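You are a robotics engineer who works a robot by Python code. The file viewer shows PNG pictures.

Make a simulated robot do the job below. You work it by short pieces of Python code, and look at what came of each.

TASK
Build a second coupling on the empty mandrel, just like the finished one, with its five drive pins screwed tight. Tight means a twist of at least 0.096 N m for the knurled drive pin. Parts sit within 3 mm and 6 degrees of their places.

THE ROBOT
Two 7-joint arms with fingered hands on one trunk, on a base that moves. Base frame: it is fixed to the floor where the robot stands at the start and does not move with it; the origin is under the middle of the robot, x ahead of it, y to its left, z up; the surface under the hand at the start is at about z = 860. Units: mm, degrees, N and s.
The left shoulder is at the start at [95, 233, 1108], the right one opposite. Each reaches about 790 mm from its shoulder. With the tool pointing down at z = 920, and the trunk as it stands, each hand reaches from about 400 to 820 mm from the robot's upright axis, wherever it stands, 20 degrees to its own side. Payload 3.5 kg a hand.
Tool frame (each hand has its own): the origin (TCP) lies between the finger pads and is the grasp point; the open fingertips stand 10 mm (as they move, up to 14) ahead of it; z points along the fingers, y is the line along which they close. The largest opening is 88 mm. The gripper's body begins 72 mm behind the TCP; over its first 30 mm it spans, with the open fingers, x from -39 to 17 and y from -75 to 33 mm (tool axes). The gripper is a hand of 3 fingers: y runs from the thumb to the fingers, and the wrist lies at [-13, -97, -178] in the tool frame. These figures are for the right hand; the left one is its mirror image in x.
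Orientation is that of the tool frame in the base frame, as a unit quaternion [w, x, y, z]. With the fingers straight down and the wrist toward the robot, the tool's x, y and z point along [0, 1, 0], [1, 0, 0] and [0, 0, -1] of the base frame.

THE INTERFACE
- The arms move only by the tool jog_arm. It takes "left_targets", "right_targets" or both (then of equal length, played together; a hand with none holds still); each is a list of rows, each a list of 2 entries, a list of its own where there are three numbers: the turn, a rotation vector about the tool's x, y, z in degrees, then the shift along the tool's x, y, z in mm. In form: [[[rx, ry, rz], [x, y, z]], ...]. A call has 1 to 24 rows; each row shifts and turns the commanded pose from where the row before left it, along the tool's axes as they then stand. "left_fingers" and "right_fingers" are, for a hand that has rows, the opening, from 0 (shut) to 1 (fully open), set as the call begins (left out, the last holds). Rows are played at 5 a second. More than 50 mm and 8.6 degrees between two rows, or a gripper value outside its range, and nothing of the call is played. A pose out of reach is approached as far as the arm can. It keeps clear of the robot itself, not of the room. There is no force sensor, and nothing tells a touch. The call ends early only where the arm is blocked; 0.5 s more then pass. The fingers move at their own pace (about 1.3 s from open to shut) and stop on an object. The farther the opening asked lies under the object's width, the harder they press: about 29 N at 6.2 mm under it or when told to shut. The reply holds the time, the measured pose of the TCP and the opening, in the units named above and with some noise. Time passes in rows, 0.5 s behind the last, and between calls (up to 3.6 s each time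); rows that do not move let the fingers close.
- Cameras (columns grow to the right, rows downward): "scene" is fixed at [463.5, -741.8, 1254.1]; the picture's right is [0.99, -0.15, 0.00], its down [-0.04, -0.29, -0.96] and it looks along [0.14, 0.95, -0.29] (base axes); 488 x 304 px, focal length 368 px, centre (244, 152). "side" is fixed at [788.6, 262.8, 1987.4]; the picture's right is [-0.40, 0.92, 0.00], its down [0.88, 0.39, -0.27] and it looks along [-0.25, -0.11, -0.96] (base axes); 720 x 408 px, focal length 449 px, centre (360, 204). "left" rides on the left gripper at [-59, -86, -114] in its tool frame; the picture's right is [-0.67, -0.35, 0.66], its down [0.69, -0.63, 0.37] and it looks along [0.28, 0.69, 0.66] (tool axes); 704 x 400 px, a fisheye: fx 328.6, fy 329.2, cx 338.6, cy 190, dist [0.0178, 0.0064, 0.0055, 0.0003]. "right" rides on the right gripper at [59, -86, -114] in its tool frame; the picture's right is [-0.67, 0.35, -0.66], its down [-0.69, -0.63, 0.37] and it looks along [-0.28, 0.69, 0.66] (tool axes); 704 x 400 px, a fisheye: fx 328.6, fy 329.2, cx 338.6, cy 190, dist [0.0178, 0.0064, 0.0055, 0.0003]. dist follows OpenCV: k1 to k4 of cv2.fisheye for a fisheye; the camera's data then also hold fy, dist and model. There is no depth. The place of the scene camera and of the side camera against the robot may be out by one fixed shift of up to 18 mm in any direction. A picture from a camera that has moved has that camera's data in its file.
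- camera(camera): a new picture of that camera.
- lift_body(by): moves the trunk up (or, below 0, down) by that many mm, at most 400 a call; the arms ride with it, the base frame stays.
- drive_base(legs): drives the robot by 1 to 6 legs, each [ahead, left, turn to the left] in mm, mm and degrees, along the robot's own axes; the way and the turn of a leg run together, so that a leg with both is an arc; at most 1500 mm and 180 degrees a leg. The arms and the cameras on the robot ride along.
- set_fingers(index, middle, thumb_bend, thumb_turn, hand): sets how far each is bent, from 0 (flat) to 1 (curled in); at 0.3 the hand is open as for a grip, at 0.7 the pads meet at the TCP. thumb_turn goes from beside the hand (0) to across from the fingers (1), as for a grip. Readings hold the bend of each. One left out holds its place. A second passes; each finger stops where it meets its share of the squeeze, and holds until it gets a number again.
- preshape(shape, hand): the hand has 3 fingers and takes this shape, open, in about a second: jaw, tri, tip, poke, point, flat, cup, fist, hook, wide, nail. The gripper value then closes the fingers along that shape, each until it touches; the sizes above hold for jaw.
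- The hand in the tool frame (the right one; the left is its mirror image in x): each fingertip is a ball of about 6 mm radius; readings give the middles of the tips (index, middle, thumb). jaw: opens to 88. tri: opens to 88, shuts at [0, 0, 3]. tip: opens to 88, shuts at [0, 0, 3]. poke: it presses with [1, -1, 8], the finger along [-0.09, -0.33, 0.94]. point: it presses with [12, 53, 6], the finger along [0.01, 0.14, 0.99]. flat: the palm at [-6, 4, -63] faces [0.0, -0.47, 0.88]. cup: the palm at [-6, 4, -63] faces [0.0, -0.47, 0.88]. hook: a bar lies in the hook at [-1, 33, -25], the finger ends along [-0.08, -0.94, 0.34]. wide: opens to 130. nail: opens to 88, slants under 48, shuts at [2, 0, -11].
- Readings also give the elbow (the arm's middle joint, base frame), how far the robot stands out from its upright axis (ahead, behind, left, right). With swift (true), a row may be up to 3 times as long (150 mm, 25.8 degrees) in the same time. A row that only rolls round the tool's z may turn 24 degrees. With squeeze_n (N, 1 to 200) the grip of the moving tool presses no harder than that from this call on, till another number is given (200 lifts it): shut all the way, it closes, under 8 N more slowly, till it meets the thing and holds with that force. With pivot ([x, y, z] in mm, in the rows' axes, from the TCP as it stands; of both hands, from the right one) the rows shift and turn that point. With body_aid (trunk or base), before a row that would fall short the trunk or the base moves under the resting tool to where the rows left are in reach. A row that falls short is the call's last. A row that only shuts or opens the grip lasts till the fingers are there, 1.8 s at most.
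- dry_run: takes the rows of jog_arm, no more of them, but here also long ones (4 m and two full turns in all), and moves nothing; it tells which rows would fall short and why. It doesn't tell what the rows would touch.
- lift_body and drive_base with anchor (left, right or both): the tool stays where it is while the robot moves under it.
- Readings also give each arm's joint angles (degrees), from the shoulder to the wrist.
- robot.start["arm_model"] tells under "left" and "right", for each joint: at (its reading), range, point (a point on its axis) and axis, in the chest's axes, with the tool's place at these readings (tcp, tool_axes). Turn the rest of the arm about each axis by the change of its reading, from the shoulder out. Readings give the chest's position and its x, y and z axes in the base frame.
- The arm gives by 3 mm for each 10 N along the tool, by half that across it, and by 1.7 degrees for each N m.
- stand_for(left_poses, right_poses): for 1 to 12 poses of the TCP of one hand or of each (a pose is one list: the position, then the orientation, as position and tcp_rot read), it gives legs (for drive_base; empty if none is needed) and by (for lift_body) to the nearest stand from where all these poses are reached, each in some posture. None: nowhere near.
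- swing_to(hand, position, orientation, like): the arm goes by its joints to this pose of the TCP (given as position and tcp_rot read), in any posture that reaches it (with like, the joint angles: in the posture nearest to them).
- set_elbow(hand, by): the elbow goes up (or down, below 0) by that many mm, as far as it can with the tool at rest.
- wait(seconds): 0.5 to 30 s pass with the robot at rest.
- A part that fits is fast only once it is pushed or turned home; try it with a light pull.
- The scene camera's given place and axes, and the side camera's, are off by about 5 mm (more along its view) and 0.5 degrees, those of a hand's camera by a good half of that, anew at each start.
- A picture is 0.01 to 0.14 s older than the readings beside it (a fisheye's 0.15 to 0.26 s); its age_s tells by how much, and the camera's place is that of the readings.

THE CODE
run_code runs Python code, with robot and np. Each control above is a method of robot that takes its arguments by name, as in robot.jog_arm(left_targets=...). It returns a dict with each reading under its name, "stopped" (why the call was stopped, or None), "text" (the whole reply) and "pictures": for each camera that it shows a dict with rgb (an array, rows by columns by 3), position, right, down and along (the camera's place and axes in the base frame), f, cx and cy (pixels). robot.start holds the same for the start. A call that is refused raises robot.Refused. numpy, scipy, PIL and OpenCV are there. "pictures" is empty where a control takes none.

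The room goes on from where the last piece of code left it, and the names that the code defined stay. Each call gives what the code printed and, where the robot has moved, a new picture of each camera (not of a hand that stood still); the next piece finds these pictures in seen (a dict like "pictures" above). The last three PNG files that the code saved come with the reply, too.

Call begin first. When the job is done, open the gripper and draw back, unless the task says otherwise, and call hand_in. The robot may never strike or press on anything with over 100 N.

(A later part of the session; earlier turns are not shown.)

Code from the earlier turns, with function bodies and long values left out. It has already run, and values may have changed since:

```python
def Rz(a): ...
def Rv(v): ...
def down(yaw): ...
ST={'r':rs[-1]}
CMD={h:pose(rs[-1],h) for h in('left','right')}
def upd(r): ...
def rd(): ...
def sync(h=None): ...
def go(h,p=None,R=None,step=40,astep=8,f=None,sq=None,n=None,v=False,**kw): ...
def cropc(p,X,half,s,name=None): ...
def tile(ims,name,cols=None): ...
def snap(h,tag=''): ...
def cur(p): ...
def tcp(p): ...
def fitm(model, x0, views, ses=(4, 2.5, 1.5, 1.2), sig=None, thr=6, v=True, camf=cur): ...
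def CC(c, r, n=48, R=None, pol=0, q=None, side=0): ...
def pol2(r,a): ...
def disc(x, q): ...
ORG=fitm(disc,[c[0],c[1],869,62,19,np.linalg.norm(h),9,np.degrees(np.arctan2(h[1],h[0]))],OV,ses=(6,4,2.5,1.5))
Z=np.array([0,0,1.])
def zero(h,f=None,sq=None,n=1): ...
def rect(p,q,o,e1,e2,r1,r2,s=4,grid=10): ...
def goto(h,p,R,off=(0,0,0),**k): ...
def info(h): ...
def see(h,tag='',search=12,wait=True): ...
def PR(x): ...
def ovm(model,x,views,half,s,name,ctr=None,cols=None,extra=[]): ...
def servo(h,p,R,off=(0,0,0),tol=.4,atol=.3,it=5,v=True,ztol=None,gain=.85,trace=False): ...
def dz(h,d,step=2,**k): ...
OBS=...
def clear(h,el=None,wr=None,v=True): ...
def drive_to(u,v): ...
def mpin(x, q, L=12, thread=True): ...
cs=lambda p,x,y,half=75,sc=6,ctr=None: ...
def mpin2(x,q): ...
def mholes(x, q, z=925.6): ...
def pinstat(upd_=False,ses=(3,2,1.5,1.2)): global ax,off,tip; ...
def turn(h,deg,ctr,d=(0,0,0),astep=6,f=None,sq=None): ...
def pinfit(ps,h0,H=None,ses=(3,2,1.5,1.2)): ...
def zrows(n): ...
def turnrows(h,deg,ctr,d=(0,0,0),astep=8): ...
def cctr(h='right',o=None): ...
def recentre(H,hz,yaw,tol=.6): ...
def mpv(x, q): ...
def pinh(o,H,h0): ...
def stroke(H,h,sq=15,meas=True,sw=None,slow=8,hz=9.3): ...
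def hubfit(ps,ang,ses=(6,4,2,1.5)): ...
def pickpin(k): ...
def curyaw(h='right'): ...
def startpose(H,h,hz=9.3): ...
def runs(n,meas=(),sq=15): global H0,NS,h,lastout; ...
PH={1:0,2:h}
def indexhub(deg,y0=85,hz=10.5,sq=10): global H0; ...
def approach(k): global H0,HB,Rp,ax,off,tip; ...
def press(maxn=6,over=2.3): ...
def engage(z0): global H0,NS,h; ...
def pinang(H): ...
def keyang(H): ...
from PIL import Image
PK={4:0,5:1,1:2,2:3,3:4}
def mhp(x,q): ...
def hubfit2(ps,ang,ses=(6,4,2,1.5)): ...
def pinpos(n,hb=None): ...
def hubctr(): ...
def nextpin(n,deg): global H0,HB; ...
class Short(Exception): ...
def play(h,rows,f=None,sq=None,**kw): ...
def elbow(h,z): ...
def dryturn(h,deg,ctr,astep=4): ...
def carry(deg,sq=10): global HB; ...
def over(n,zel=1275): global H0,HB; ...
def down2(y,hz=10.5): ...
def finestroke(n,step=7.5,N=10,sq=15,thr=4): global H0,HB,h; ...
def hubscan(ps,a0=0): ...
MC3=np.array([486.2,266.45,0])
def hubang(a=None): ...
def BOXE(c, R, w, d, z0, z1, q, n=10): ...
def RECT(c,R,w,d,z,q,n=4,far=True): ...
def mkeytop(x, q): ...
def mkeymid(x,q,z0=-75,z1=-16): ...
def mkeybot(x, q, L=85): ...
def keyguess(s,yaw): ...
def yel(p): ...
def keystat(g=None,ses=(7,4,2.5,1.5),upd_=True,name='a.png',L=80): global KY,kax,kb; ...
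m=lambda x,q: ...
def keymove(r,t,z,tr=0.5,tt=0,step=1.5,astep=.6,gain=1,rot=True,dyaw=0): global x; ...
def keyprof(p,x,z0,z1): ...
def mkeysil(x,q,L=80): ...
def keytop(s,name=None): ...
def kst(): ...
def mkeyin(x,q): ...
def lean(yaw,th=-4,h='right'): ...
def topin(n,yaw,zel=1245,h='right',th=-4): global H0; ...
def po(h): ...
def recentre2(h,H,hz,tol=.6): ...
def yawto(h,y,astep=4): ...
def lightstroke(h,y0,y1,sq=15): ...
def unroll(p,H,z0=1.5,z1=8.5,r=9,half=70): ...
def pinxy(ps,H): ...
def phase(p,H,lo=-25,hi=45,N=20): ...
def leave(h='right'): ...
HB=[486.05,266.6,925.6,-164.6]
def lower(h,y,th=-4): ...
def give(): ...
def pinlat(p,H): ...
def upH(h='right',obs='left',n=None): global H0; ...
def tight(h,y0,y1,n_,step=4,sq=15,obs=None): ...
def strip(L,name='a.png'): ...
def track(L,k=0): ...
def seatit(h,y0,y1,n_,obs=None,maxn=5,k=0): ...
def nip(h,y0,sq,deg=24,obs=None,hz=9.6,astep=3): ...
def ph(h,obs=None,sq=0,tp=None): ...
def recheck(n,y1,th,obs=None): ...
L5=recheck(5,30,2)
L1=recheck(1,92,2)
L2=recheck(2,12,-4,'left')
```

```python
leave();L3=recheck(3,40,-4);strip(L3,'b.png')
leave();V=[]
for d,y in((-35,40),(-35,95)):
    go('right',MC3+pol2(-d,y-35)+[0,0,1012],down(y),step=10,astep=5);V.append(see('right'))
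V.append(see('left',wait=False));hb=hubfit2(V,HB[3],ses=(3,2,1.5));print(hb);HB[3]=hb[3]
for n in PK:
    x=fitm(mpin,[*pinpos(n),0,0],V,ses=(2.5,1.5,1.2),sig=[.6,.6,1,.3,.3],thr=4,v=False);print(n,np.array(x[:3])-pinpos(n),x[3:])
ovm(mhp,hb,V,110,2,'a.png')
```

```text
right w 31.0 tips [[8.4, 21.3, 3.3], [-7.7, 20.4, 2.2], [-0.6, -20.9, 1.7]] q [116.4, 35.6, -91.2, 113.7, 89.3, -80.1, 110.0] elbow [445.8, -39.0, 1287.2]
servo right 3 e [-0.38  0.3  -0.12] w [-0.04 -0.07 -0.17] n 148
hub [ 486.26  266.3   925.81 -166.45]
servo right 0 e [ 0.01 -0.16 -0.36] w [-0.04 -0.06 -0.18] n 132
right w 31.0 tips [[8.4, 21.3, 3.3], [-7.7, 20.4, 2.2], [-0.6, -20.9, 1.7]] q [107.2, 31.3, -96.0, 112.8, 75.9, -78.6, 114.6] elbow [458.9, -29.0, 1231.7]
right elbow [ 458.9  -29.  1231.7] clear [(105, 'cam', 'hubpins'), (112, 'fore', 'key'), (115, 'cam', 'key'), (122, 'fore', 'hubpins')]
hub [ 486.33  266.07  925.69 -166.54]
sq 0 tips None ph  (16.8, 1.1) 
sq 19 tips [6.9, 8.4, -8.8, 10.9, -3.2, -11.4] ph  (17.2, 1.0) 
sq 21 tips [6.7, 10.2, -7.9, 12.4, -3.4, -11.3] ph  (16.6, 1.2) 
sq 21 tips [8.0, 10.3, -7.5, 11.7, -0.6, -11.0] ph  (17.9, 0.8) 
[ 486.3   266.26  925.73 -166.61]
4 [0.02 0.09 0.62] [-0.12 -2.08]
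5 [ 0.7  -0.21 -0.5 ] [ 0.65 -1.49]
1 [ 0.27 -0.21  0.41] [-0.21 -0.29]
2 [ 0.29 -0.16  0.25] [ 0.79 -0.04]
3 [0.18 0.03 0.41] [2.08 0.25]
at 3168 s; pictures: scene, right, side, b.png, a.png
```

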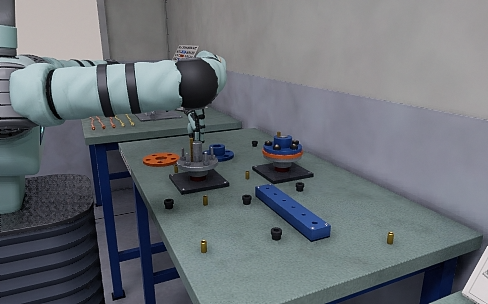

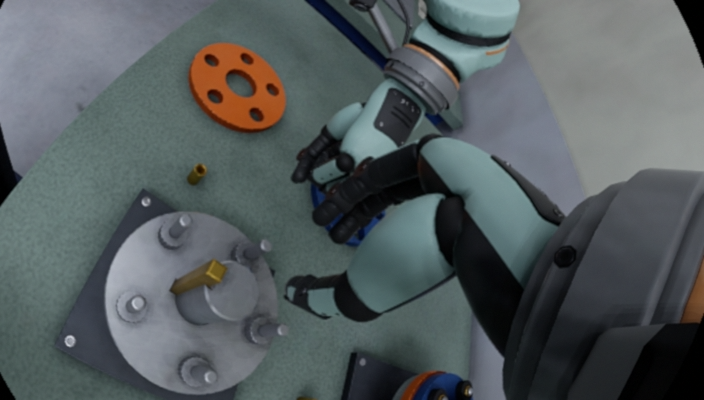

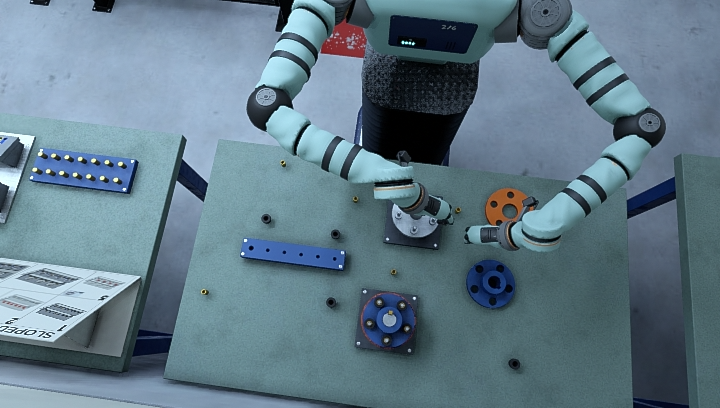

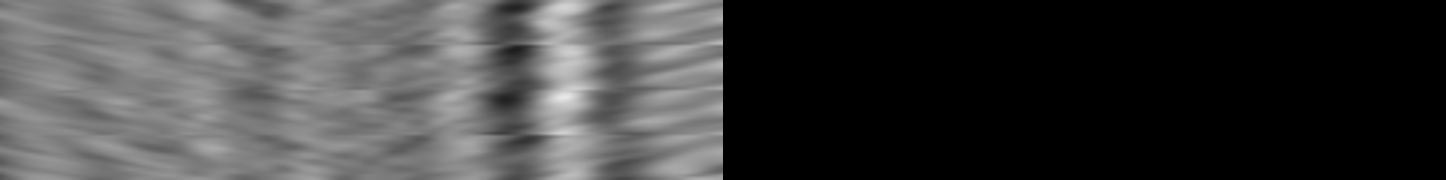

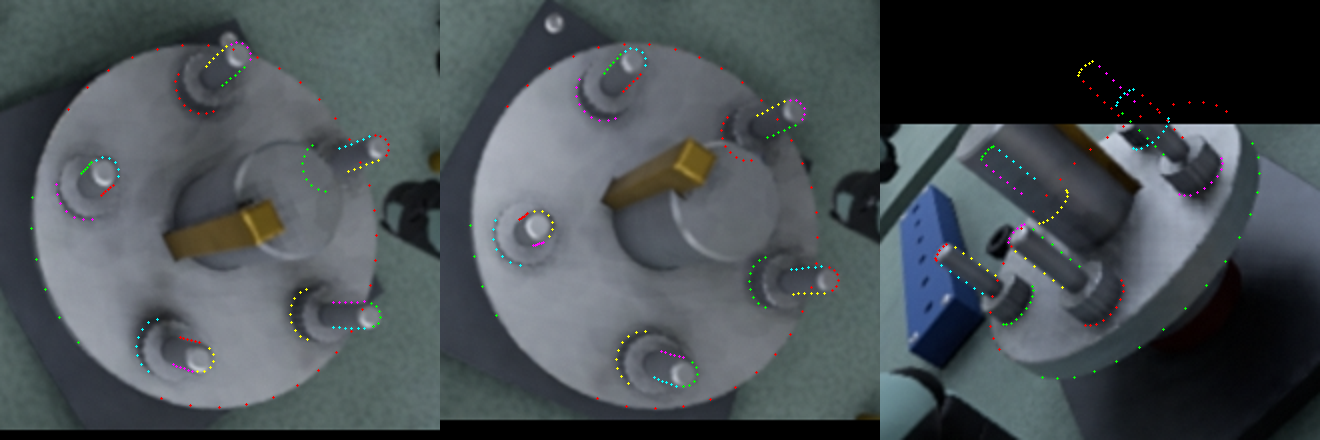

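```python
print(ORG)
go('right',[470,130,1030],down(75),step=15,astep=5);info('right')
dz('left',75,8);rd();sync('left')
go('left',[ORG[0]+10,ORG[1],985],down(-55.7),step=15,astep=4);info('left');clear('left')
upd(robot.preshape(shape='wide',hand='left'));info('left')
for f in(.9,.82,.75,.68):
    zero('left',f,20,n=3);print(f,end=' ');info('left')
zero('left',.82,20,n=3)
s=see('left');o=see('right',wait=False);print(s['n'],o['n'])
```

```text
[367.1  486.22 869.28  61.67  20.46  43.92   9.46 -91.74]
right w 27.2 tips [[6.4, 20.6, 3.8], [-7.2, 20.1, 3.2], [-0.7, -22.7, 3.7]] q [93.9, 74.0, -75.2, 127.8, 104.0, -56.7, 35.0] elbow [420.7, -253.5, 1231.8]
left w 0.0 tips [[-4.1, -4.2, -48.8], [8.3, -6.2, -48.0], [-15.8, 14.7, -16.5]] q [74.0, 94.7, -70.6, 115.9, 138.6, -57.1, -30.5] elbow [57.1, 651.3, 1217.2]
left elbow [  57.1  651.3 1217.2] clear [(191, 'cam', 'table'), (231, 'upper', 'table'), (232, 'fore', 'table'), (285, 'cam', 'hubpins')]
left w 107.7 tips [[-4.6, 67.4, -9.8], [9.7, 68.6, -10.0], [-3.6, -69.3, -10.3]] q [74.0, 94.7, -70.6, 115.9, 138.6, -57.2, -30.4] elbow [57.1, 651.3, 1217.2]
0.9 left w 117.7 tips [[-4.8, 63.4, -7.2], [9.7, 64.7, -6.0], [0.1, -65.1, -7.4]] q [74.0, 94.7, -70.6, 115.9, 138.6, -57.2, -30.4] elbow [57.1, 651.3, 1217.2]
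0.82 left w 105.0 tips [[-4.1, 58.8, -3.7], [9.4, 58.9, -1.1], [0.5, -59.3, -3.9]] q [74.0, 94.7, -70.6, 115.9, 138.6, -57.2, -30.4] elbow [57.1, 651.3, 1217.2]
0.75 left w 97.6 tips [[-5.4, 54.0, 0.4], [9.6, 54.9, 1.0], [-0.3, -55.4, -1.3]] q [74.0, 94.7, -70.6, 115.9, 138.6, -57.2, -30.4] elbow [57.1, 651.3, 1217.2]
0.68 left w 88.6 tips [[-5.0, 50.0, 1.3], [9.2, 50.1, 3.2], [-0.2, -49.3, 0.5]] q [74.0, 94.7, -70.6, 115.9, 138.6, -57.2, -30.4] elbow [57.1, 651.3, 1217.2]
117 127
at 3185 s; pictures: scene, right, left, side
```

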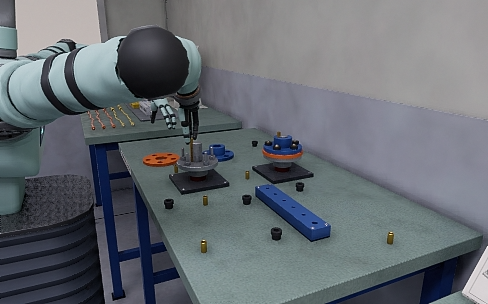

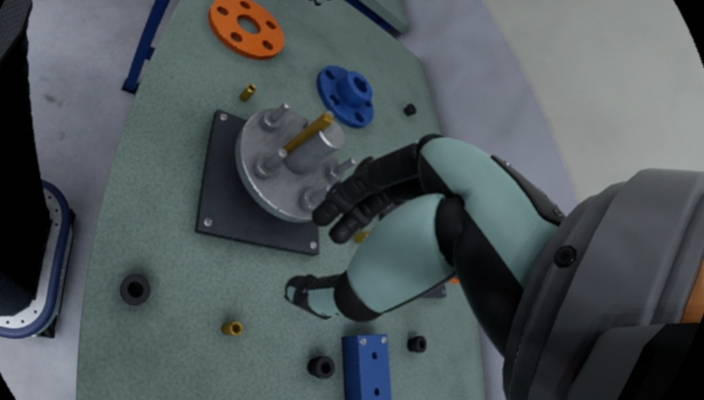

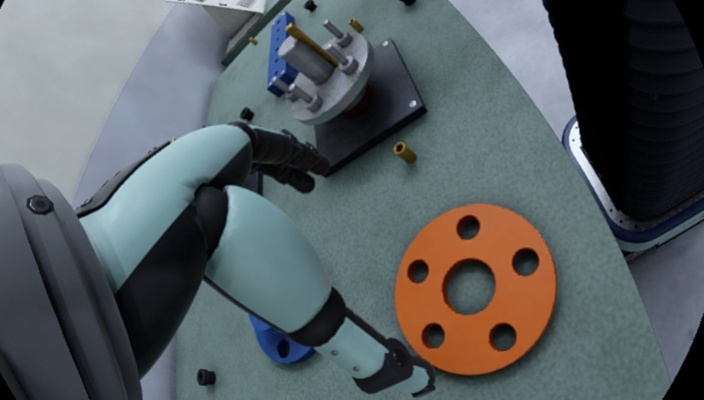

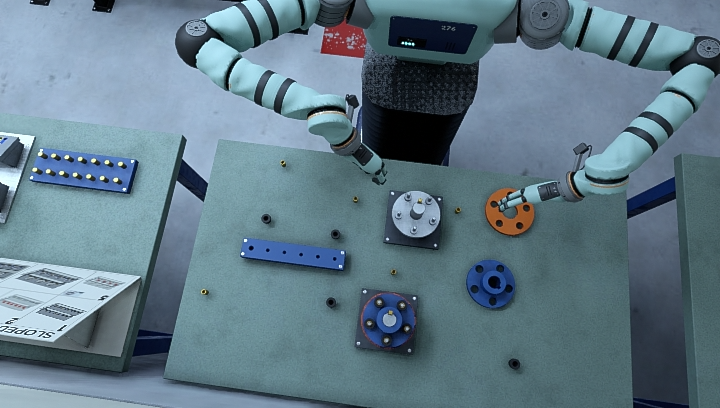

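```python
ims=[]
for f in(.75,.5):
    zero('left',f,20,n=4);s=see('left');a,Ra=tcp(s);info('left')
    ims.append(rect(s,cur(s),a+Ra@[-6,0,0],Ra[:,1],Ra[:,2],(-85,85),(-80,25),s=5,grid=10))
tile(ims,'a.png',2)
zero('left',.75,20,n=4)
xo=fitm(disc,ORG,[s,o],ses=(4,2,1.5),sig=[3,3,.1,.1,.1,.1,.1,3])
ovm(disc,xo,[s],110,4,'b.png')
```

```text
left w 98.1 tips [[-4.6, 54.6, 0.2], [9.5, 55.1, 0.9], [0.6, -55.4, -2.1]] q [74.0, 94.7, -70.6, 115.9, 138.6, -57.2, -30.4] elbow [57.1, 651.3, 1217.2]
left w 65.7 tips [[-4.6, 38.2, 4.1], [8.6, 39.1, 2.9], [-0.2, -39.1, 3.4]] q [74.0, 94.7, -70.6, 115.9, 138.6, -57.2, -30.4] elbow [57.1, 651.3, 1217.2]
fit [366.88 486.36 869.62  61.63  20.41  43.92   9.43 -91.69] n 179 med 0.09 sd [0.06 0.04 0.09 0.06 0.08 0.05 0.06 0.08]
at 3191 s; pictures: scene, left, side, a.png, b.png
```

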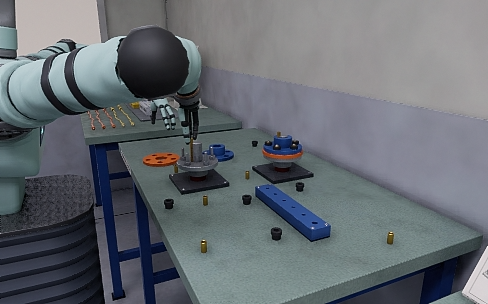

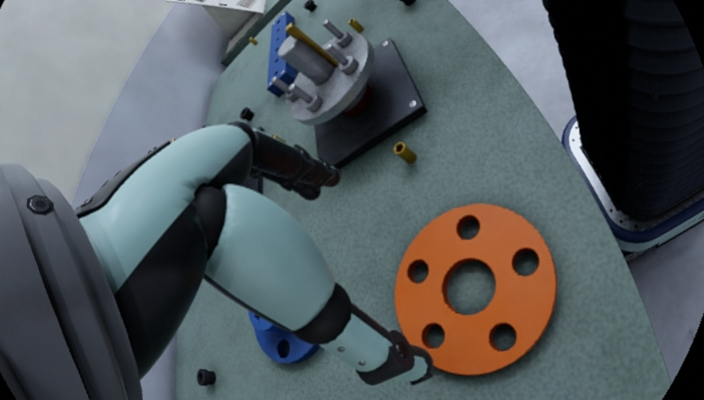

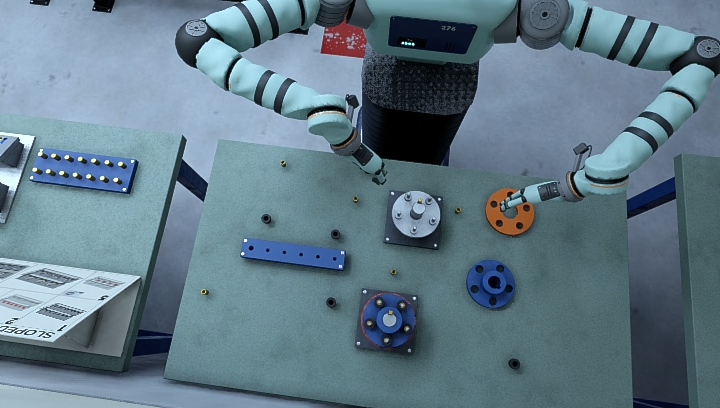

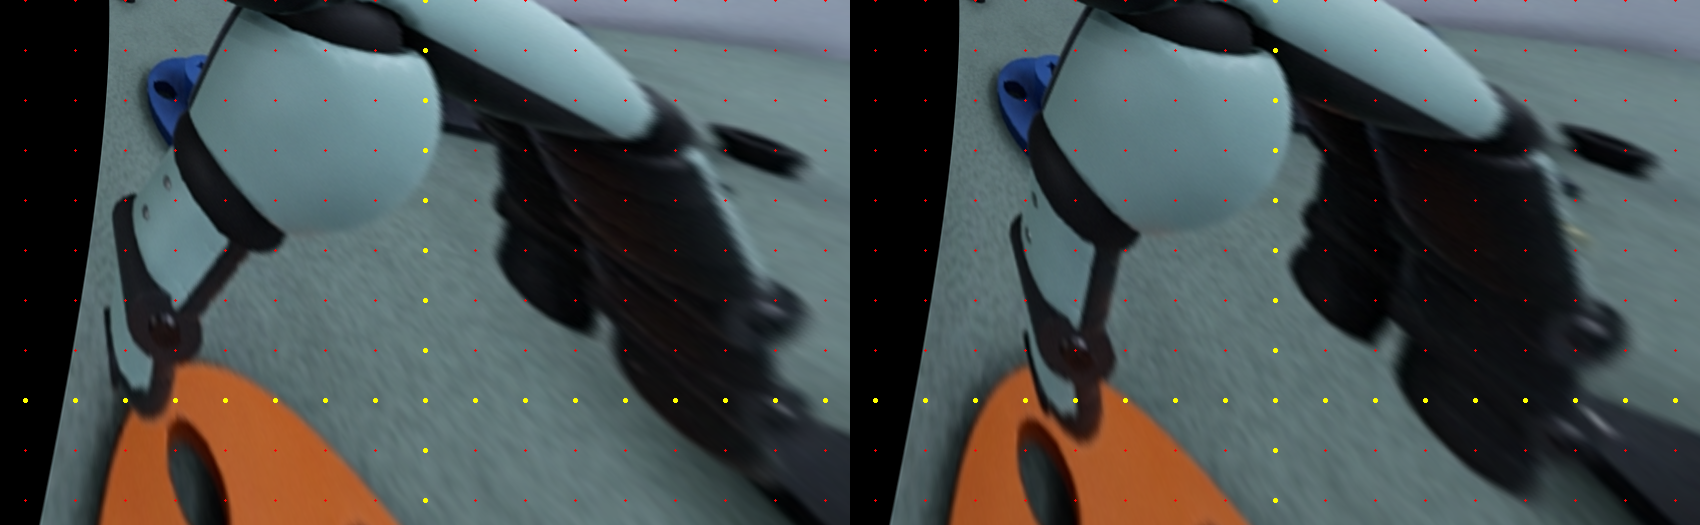

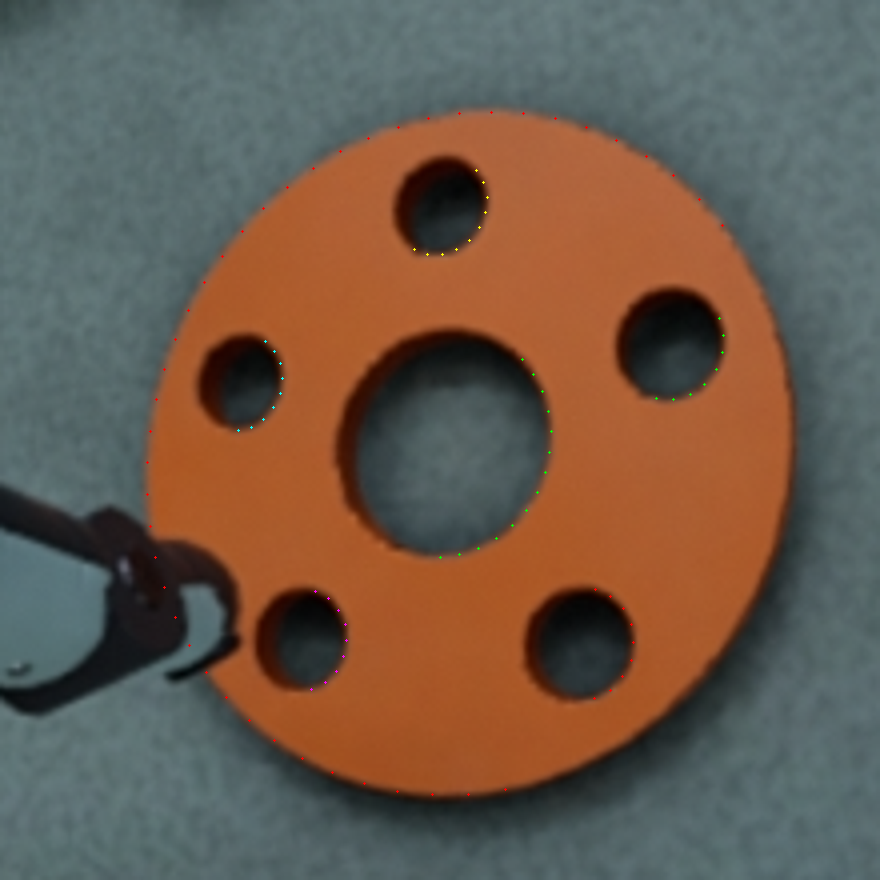

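```python
ORG=np.array(xo);ha=ORG[7]+216;print(ha)
yaw=ha-180;Ro=down(yaw-1)@Rv([-1.3,0,0]);dvec=pol2(1,yaw)
zero('left',.80,15,n=4);info('left');tp=np.array(ST['r']['left_fingertips']);th=np.array([.3,-57.8,-3.3])
Hh=np.array([*ORG[:2],0])+pol2(43.92,ha)
goto('left',Hh+[0,0,900],Ro,th,step=10,astep=3)
s=servo('left',Hh+[0,0,882],Ro,th,tol=.7,ztol=1,it=0)
go('left',CMD['left'][0]+s['e'],step=4)
s=servo('left',Hh+[0,0,882],Ro,th,tol=.6,ztol=1,it=4);clear('left')
o=see('right',wait=False)
a,Ra=tcp(s);tp=np.array(ST['r']['left_fingertips']);W_=a+tp@Ra.T;print(W_,np.linalg.norm(W_[:,:2]-ORG[:2],axis=1),W_[2]-Hh)
cropc(s,(420,320),80,5,'a.png')
```

```text
124.31417866882049
left w 100.4 tips [[-4.5, 56.1, -1.1], [9.2, 58.2, -1.4], [-0.3, -58.3, -2.6]] q [74.0, 94.7, -70.6, 115.9, 138.6, -57.2, -30.4] elbow [57.1, 651.3, 1217.2]
servo left 0 e [  0.26  -1.62 -19.24] w [0.02 0.13 0.14] n 67
servo left 0 e [ 0.07  0.04 -0.89] w [0.03 0.13 0.18] n 55
left elbow [  77.6  654.2 1169.8] clear [(84, 'cam', 'table'), (125, 'fore', 'table'), (216, 'fore', 'blue'), (229, 'upper', 'table')]
[[400.06 425.13 883.05]
 [412.92 430.32 883.84]
 [341.29 522.68 882.18]] [69.64 72.53 44.43] [ -0.84   0.04 882.18]
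at 3198 s; pictures: scene, left, side, a.png
```

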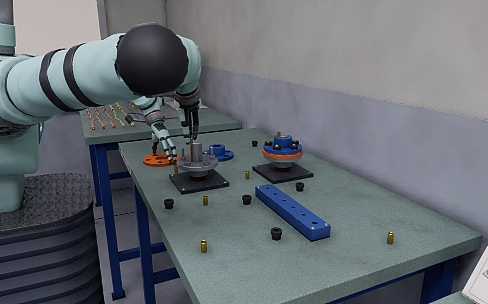

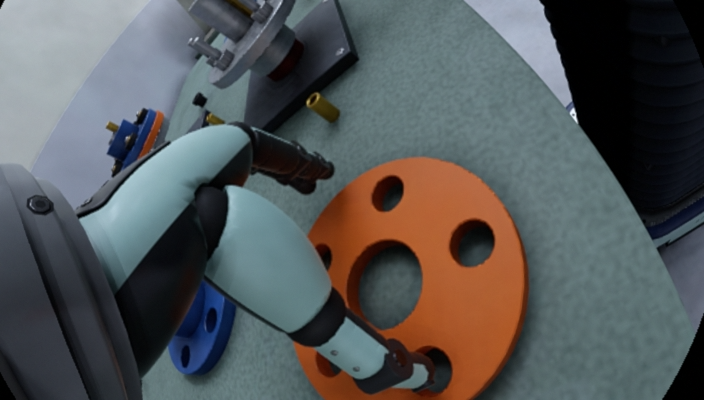

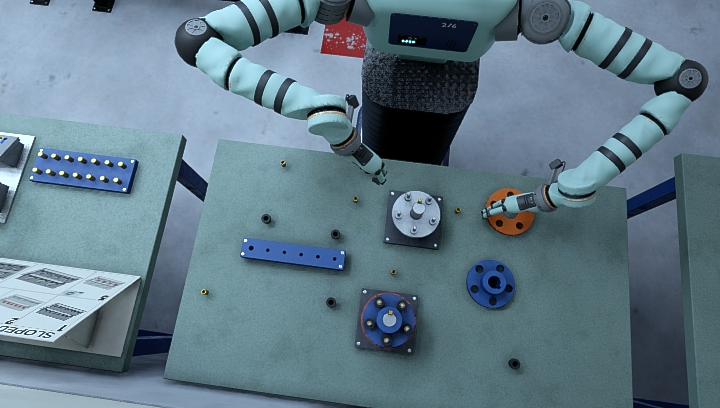

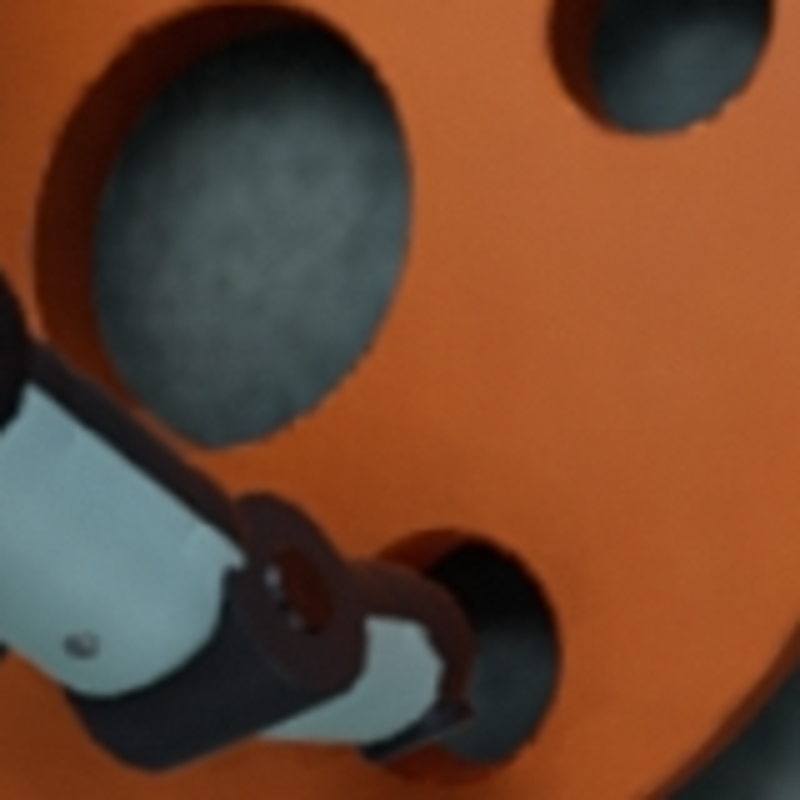

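```python
def morg(x,q,holes=range(5)):   # top centre, tilt, hole angle
    R=PR(x)@Rz(x[5]);c=np.array(x[:3]);ax=R[:,2]
    return [CC(c,61.65,60,R,q=q,side=-1),CC(c-10.4*ax,61.65,60,R,q=q,side=1),CC(c,20.43,36,R,q=q,side=1)]+[CC(c+R@pol2(43.92,72*k),9.45,20,R,q=q,side=1) for k in holes]
def lst(h='left'):
    s=see(h);a,Ra=tcp(s);tp=np.array(ST['r'][h+'_fingertips']);print('tips z',(a+tp@Ra.T)[:,2],'give',CMD[h][0]-a,'w',ST['r'][h+'_gripper_width'],tp.tolist(),s['n']);return s
lst();dz('left',-10,2);s=lst();dz('left',-4.3,1);s=lst()
zero('left',0,15,n=6);s0=lst()
xo0=fitm(morg,[*ORG[:3],0,0,ha],[s0],ses=(5,2.5,1.5),sig=[3,3,1,1,1,3])
dz('left',7,1);s1=lst()
xo1=fitm(morg,xo0+[0,0,5,0,0,0],[s1],ses=(10,5,2.5,1.5),sig=[3,3,4,4,4,3])
ovm(morg,xo1,[s1],140,4,'a.png')
```

```text
tips z [883.09 883.87 882.26] give [ 0.5  -1.55 -2.29] w 100.6 [[-4.4, 55.5, -0.7], [9.2, 58.2, -1.4], [-0.3, -58.3, -2.6]] 55
tips z [873.32 873.56 871.93] give [-0.06 -1.33 -1.96] w 100.7 [[-4.9, 57.6, -1.2], [9.2, 58.2, -1.4], [-0.3, -58.3, -2.6]] 51
tips z [868.78 868.87 867.26] give [-0.33 -0.87 -1.59] w 100.4 [[-5.7, 55.6, -1.4], [9.2, 58.2, -1.4], [-0.3, -58.3, -2.6]] 45
tips z [868.03 866.87 868.25] give [-1.15  0.38 -4.64] w 90.3 [[-5.8, 50.1, 2.6], [9.6, 49.4, 3.8], [0.1, -54.7, -0.8]] 50
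fit [367.08 485.58 869.08  -0.09  -0.19 124.42] n 80 med 0.12 sd [0.05 0.06 0.08 0.08 0.1  0.07]
tips z [871.3  870.72 871.37] give [ 0.04 -2.18 -0.95] w 89.9 [[-4.9, 47.7, 2.3], [9.7, 47.9, 2.9], [0.5, -54.7, -0.3]] 51
fit [365.34 488.93 871.53   2.06  -0.87 125.2 ] n 78 med 0.15 sd [0.06 0.06 0.09 0.09 0.12 0.07]
at 3206 s; pictures: scene, left, side, a.png
```

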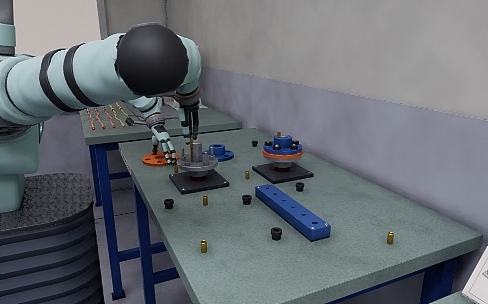

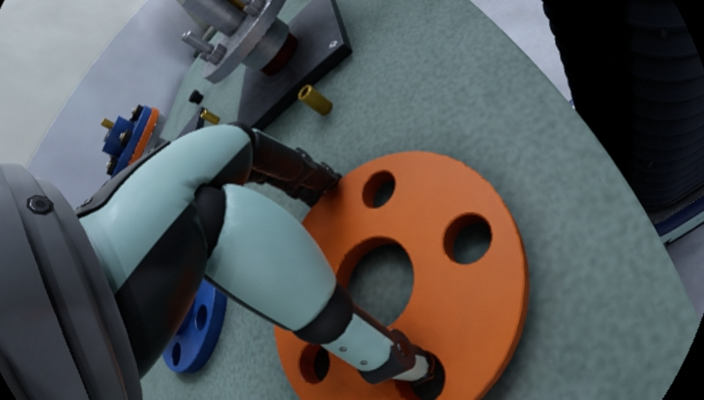

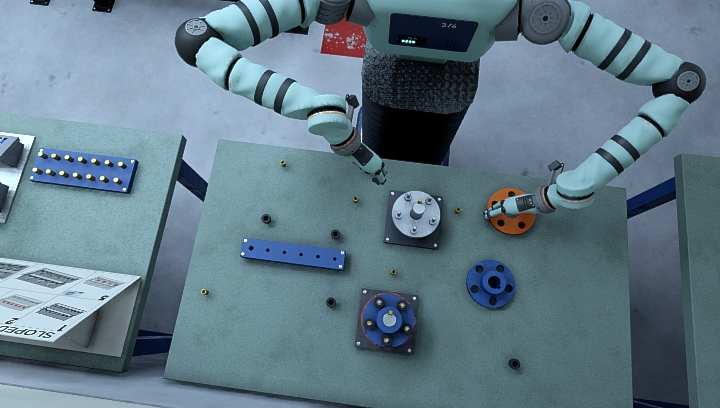

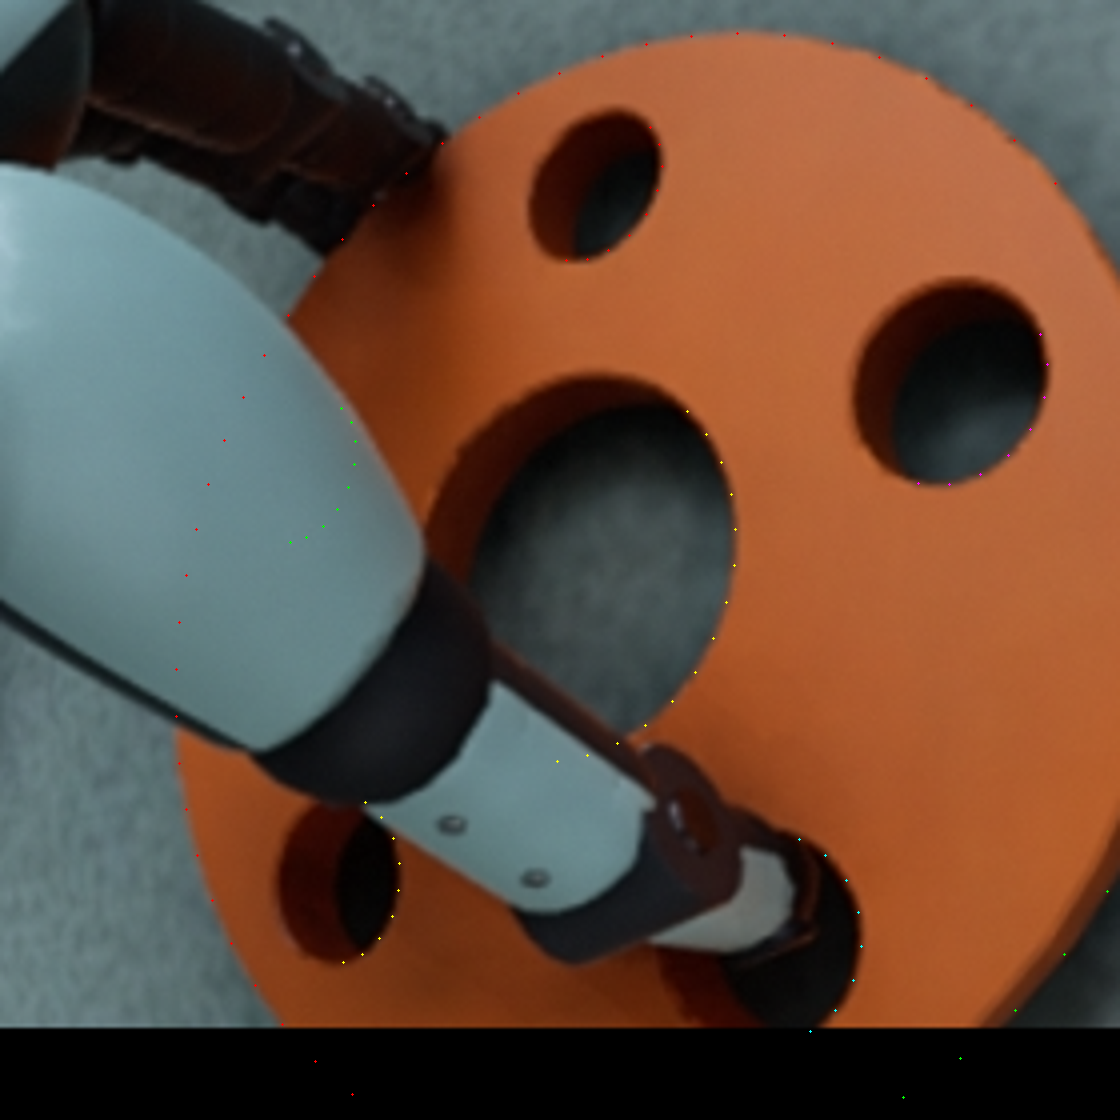

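```python
def inhand(s,x):
    a,Ra=tcp(s);R=PR(x)@Rz(x[5]);return Ra.T@(np.array(x[:3])-a),Ra.T@R
def fromhand(s,c,Rl):
    a,Ra=tcp(s);R=Ra@Rl;v=R[:,2];w=np.cross(Z,v);w=np.degrees(w/max(np.linalg.norm(w),1e-9)*np.arccos(np.clip(v[2],-1,1)));Ry=Rv(w).T@R
    return np.array([*(a+Ra@c),w[0],w[1],np.degrees(np.arctan2(Ry[1,0],Ry[0,0]))])
oc,oR=inhand(s0,xo0);print(oc,oR[:,2]);oc,oR=inhand(s1,xo1);print(oc,oR[:,2])
for i in range(3):
    dz('left',4,1);s1=lst()
    xo1=fitm(morg,fromhand(s1,oc,oR),[s1],ses=(8,4,2.5,1.5),sig=[3,3,4,4,4,3]);oc,oR=inhand(s1,xo1);print('in hand',oc,oR[:,2])
ovm(morg,xo1,[s1],140,4,'a.png')
```

```text
[  0.68 -15.63  -0.43] [ 0.    0.03 -1.  ]
[  0.64 -16.62   0.49] [-0.03  0.05 -1.  ]
tips z [874.01 875.68 876.36] give [ 0.89 -1.87 -1.2 ] w 87.3 [[-4.9, 45.4, 3.8], [9.0, 47.5, 2.2], [1.1, -56.4, -1.1]] 50
fit [364.22 490.01 874.67   4.05  -3.19 124.56] n 77 med 0.13 sd [0.05 0.05 0.08 0.09 0.11 0.07]
in hand [  1.17 -17.95   1.55] [-0.08  0.05 -1.  ]
tips z [878.27 879.94 880.6 ] give [ 0.32 -2.09 -1.48] w 89.6 [[-4.9, 45.4, 3.8], [9.0, 47.5, 2.2], [-0.9, -54.9, -1.0]] 53
fit [364.63 489.14 878.98   6.02  -3.61 125.7 ] n 79 med 0.15 sd [0.06 0.06 0.1  0.09 0.11 0.07]
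in hand [  0.44 -17.12   1.56] [-0.11  0.08 -0.99]
tips z [881.39 883.06 883.79] give [ 1.35 -1.06 -0.6 ] w 89.6 [[-4.9, 45.4, 3.8], [9.0, 47.5, 2.2], [0.6, -56.6, -1.1]] 51
fit [364.08 488.42 882.18   6.16  -3.73 125.1 ] n 78 med 0.13 sd [0.05 0.05 0.08 0.09 0.12 0.06]
in hand [  1.02 -17.12   1.49] [-0.11  0.08 -0.99]
at 3211 s; pictures: scene, left, side, a.png
```

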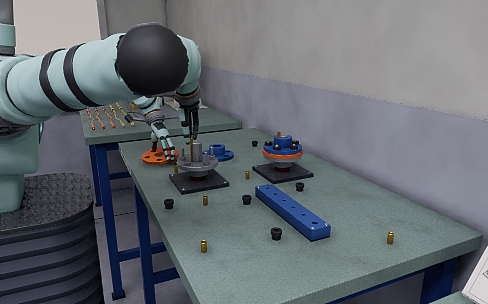

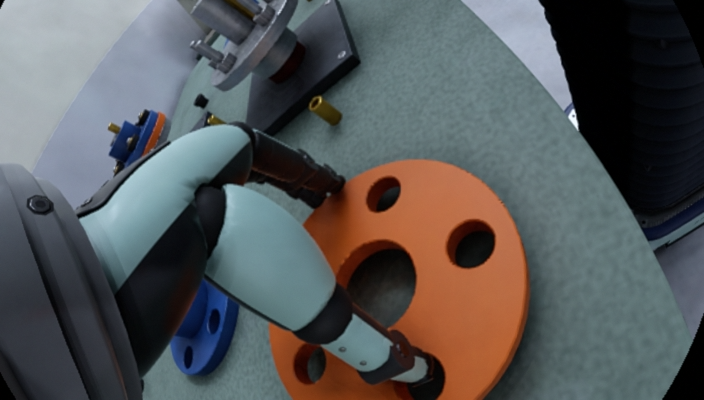

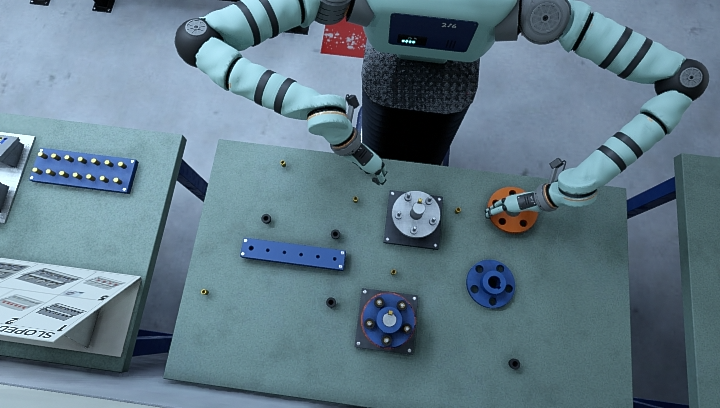

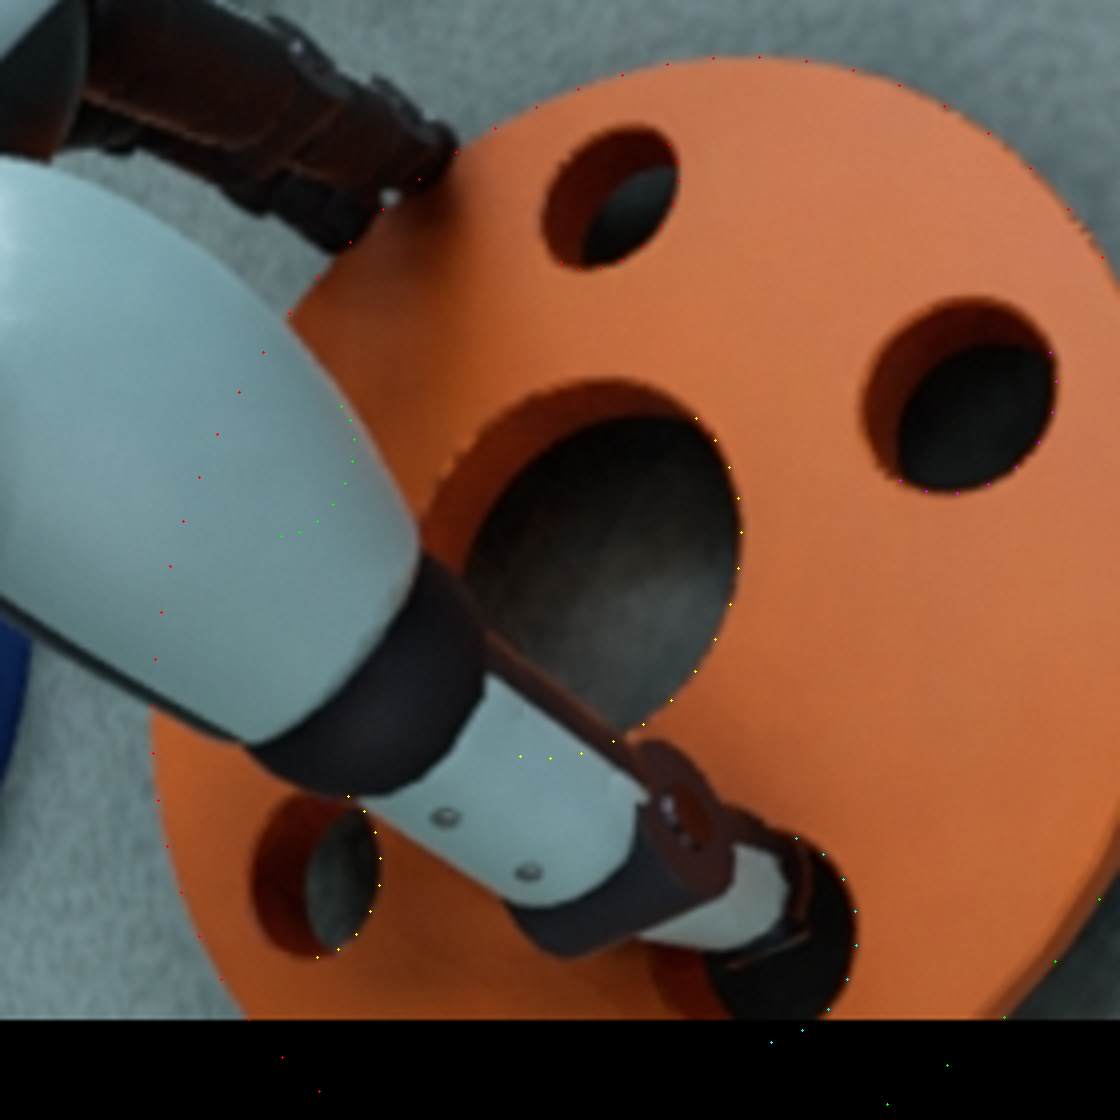

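```python
def orgstat(h='left',views=None,ses=(6,3,2,1.5),name=None,obs=None):
    global oc,oR,xo1
    s=see(h);V=[s]+([see(obs,wait=False)] if obs else [])
    xo1=fitm(morg,fromhand(s,oc,oR),V,ses=ses,sig=[3,3,3,3,3,3],v=False);oc,oR=inhand(s,xo1)
    print('disc',xo1,'in hand',oc,np.degrees(oR[:2,2]),np.array(ST['r'][h+'_fingertips'])[:,1:].ravel().tolist())
    if name:ovm(morg,xo1,V,130,3,name)
    return V
orgstat();upd(robot.wait(seconds=8));orgstat()
for i in range(2):
    dz('left',12,12);dz('left',-12,12);go('left',CMD['left'][0]+[12,-8,0],step=15);go('left',CMD['left'][0]-[12,-8,0],step=15);orgstat()
upd(robot.wait(seconds=8));orgstat()
```

```text
disc [363.98 488.35 882.11   5.97  -3.2  125.1 ] in hand [  0.92 -17.15   1.52] [-5.87  4.64] [38.8, 4.8, 46.3, 4.1, -52.1, -0.9]
disc [365.1  487.02 880.21   3.79   0.77 126.27] in hand [  1.2  -15.53   3.89] [-1.33  4.98] [1.2, 2.7, 0.8, 2.9, -0.4, 0.6]
disc [370.28 481.84 869.05  -0.11  -0.17 126.48] in hand [  2.22 -10.12  15.83] [-0.01  1.18] [1.2, 2.7, 0.8, 2.9, -0.4, 0.6]
disc [370.27 481.86 869.17  -0.06  -0.26 126.47] in hand [ 0.86 -9.32 16.9 ] [-0.12  1.18] [1.2, 2.7, 0.8, 2.9, -0.4, 0.6]
disc [370.23 481.85 869.19  -0.02  -0.21 126.46] in hand [ 1.02 -9.12 16.98] [-0.08  1.25] [1.2, 2.7, 0.8, 2.9, -0.4, 0.6]
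at 3234 s; pictures: scene, left, side
```

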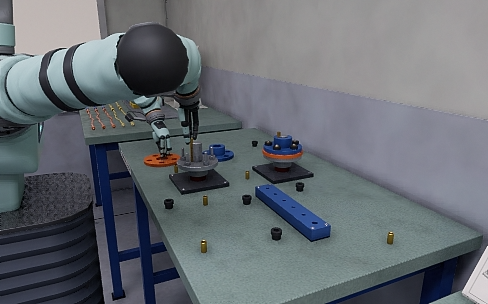

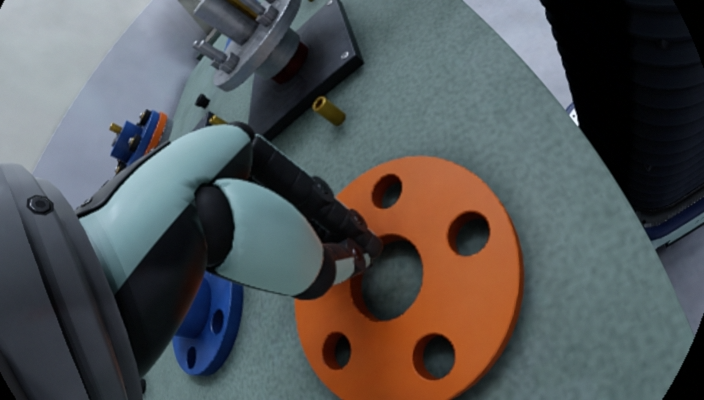

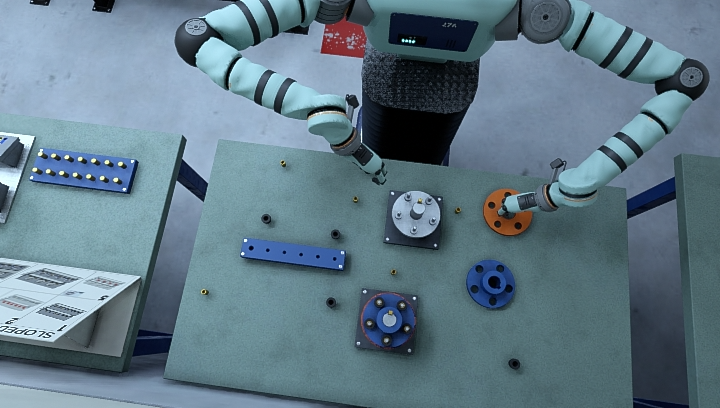

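```python
ORG[:2]=xo1[:2];ORG[7]=xo1[5]-216
dz('left',100,12)
upd(robot.preshape(shape='flat',hand='left'));info('left');print(ST['r']['left_bend'])
for a in(dict(index=.15,middle=.15),dict(thumb_bend=0),dict(thumb_bend=.5),dict(thumb_bend=1),dict(thumb_bend=0,thumb_turn=0),dict(index=.25,middle=.25)):
    upd(robot.set_fingers(hand='left',**a));print(a,ST['r']['left_bend'],ST['r']['left_fingertips'])
```

```text
left w 0.0 tips [[-10.0, 76.3, -16.2], [8.7, 84.9, -10.6], [-36.9, 45.7, -38.4]] q [70.3, 93.3, -68.2, 117.5, 136.5, -55.0, -30.4] elbow [59.2, 653.8, 1216.9]
[0.03, 0.04, 0.32, 0.15]
{'index': 0.15, 'middle': 0.15} [0.14, 0.13, 0.72, 0.06] [[-8.0, 66.9, -6.9], [9.4, 72.7, -4.0], [-34.1, 46.9, -38.5]]
{'thumb_bend': 0} [0.14, 0.15, 0.07, 0.11] [[-8.0, 66.9, -6.9], [8.6, 70.4, -2.5], [-74.1, 16.3, -45.9]]
{'thumb_bend': 0.5} [0.14, 0.15, 0.36, 0.12] [[-8.0, 66.9, -6.9], [8.6, 70.4, -2.5], [-83.2, 1.9, -59.0]]
{'thumb_bend': 1} [0.14, 0.15, 0.92, 0.14] [[-8.0, 66.9, -6.9], [8.6, 70.4, -2.5], [-51.1, 35.8, -48.4]]
{'thumb_bend': 0, 'thumb_turn': 0} [0.14, 0.15, 0.33, 0.1] [[-8.0, 66.9, -6.9], [8.6, 70.4, -2.5], [-87.0, -8.4, -55.4]]
{'index': 0.25, 'middle': 0.25} [0.25, 0.25, 0.0, 0.04] [[-6.0, 54.6, 0.4], [9.0, 57.0, 2.5], [-89.8, -39.2, -76.7]]
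at 3245 s; pictures: scene, left, side
```

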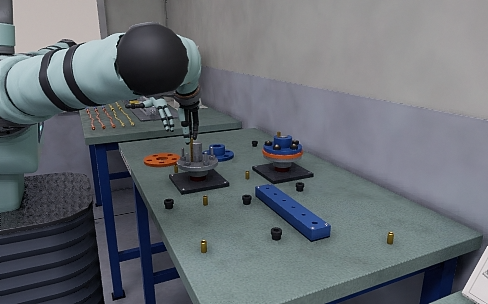

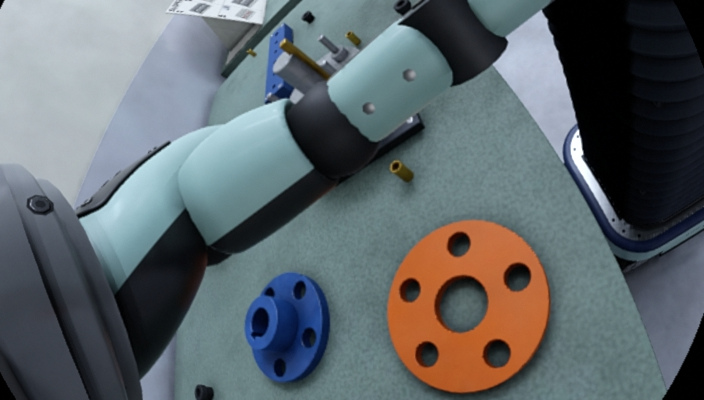

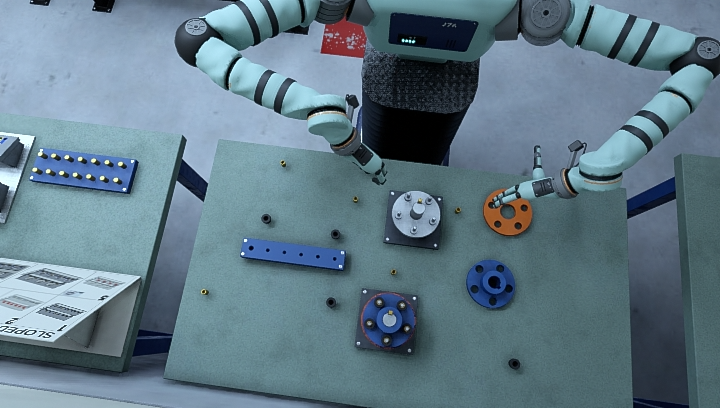

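```python
import inspect
rd()
for c in ['scene','side','left','right']:
    p=snap(c,'') if c in('left','right') else robot.camera(camera=c)['pictures'][c]
    Image.fromarray(p['rgb']).resize((p['rgb'].shape[1]*2,p['rgb'].shape[0]*2),Image.BICUBIC).save(c+'_n.png')
ims=[Image.open(c+'_n.png') for c in ['left','right']]
tile(ims,'lr.png',1)
Image.open('scene_n.png').save('a.png');Image.open('side_n.png').save('b.png');Image.open('lr.png').save('c.png')
print(ST['r']['text'])
print(OBS)
```

```text
clock: 3245.3
left_position: [371.7, 472.6, 983.5]
left_tcp_rot: [0.011, 0.958, 0.285, 0.004]
left_gripper_width: 131.7
left_shape: fingers
left_bend: [0.26, 0.25, 0.0, 0.04]
left_fingertips: [[-6.2, 53.8, -0.3], [9.0, 57.0, 2.5], [-89.8, -39.2, -76.7]]
left_joint angles: [70.3, 93.3, -68.2, 117.5, 136.5, -55.0, -30.4]
left_elbow: [59.2, 653.8, 1216.9]
right_position: [467.3, 131.7, 1031.5]
right_tcp_rot: [-0.002, 0.13, 0.991, 0.0]
right_gripper_width: 27.2
right_shape: tri
right_bend: [0.56, 0.57, 0.58, 1.0]
right_fingertips: [[6.4, 20.6, 3.8], [-7.2, 20.1, 3.2], [-0.7, -22.7, 3.7]]
right_joint angles: [93.0, 73.4, -75.7, 127.3, 103.1, -56.2, 34.7]
right_elbow: [421.2, -252.9, 1239.6]
trunk travel left (down, up): [-238.0, 217.0]
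robot x, y, heading: [37.0, 107.9, 16.2]
stands out: [460.0, 248.0, 590.0, 520.0]
chest position: [47.0, 112.8, 1162.3]
chest axes: [[0.9527, 0.276, -0.127], [-0.2784, 0.9605, -0.0005], [0.1219, 0.0358, 0.9919]]
{'mandrel': ([np.float64(486.0), np.float64(266.3)], 15, 981), 'finkey': ([746.8, 300.7], 28, 993), 'fin': ([746.8, 300.7], 62, 962), 'blue': (array([561.35, 501.56]), 28, 899), 'hubpins': ([np.float64(486.0), np.float64(266.3)], 53, 962), 'key': ([np.float64(470.83707645161024), np.float64(261.9800357891442)], 6, 994)}
at 3245 s; pictures: scene, side, a.png, b.png, c.png
```

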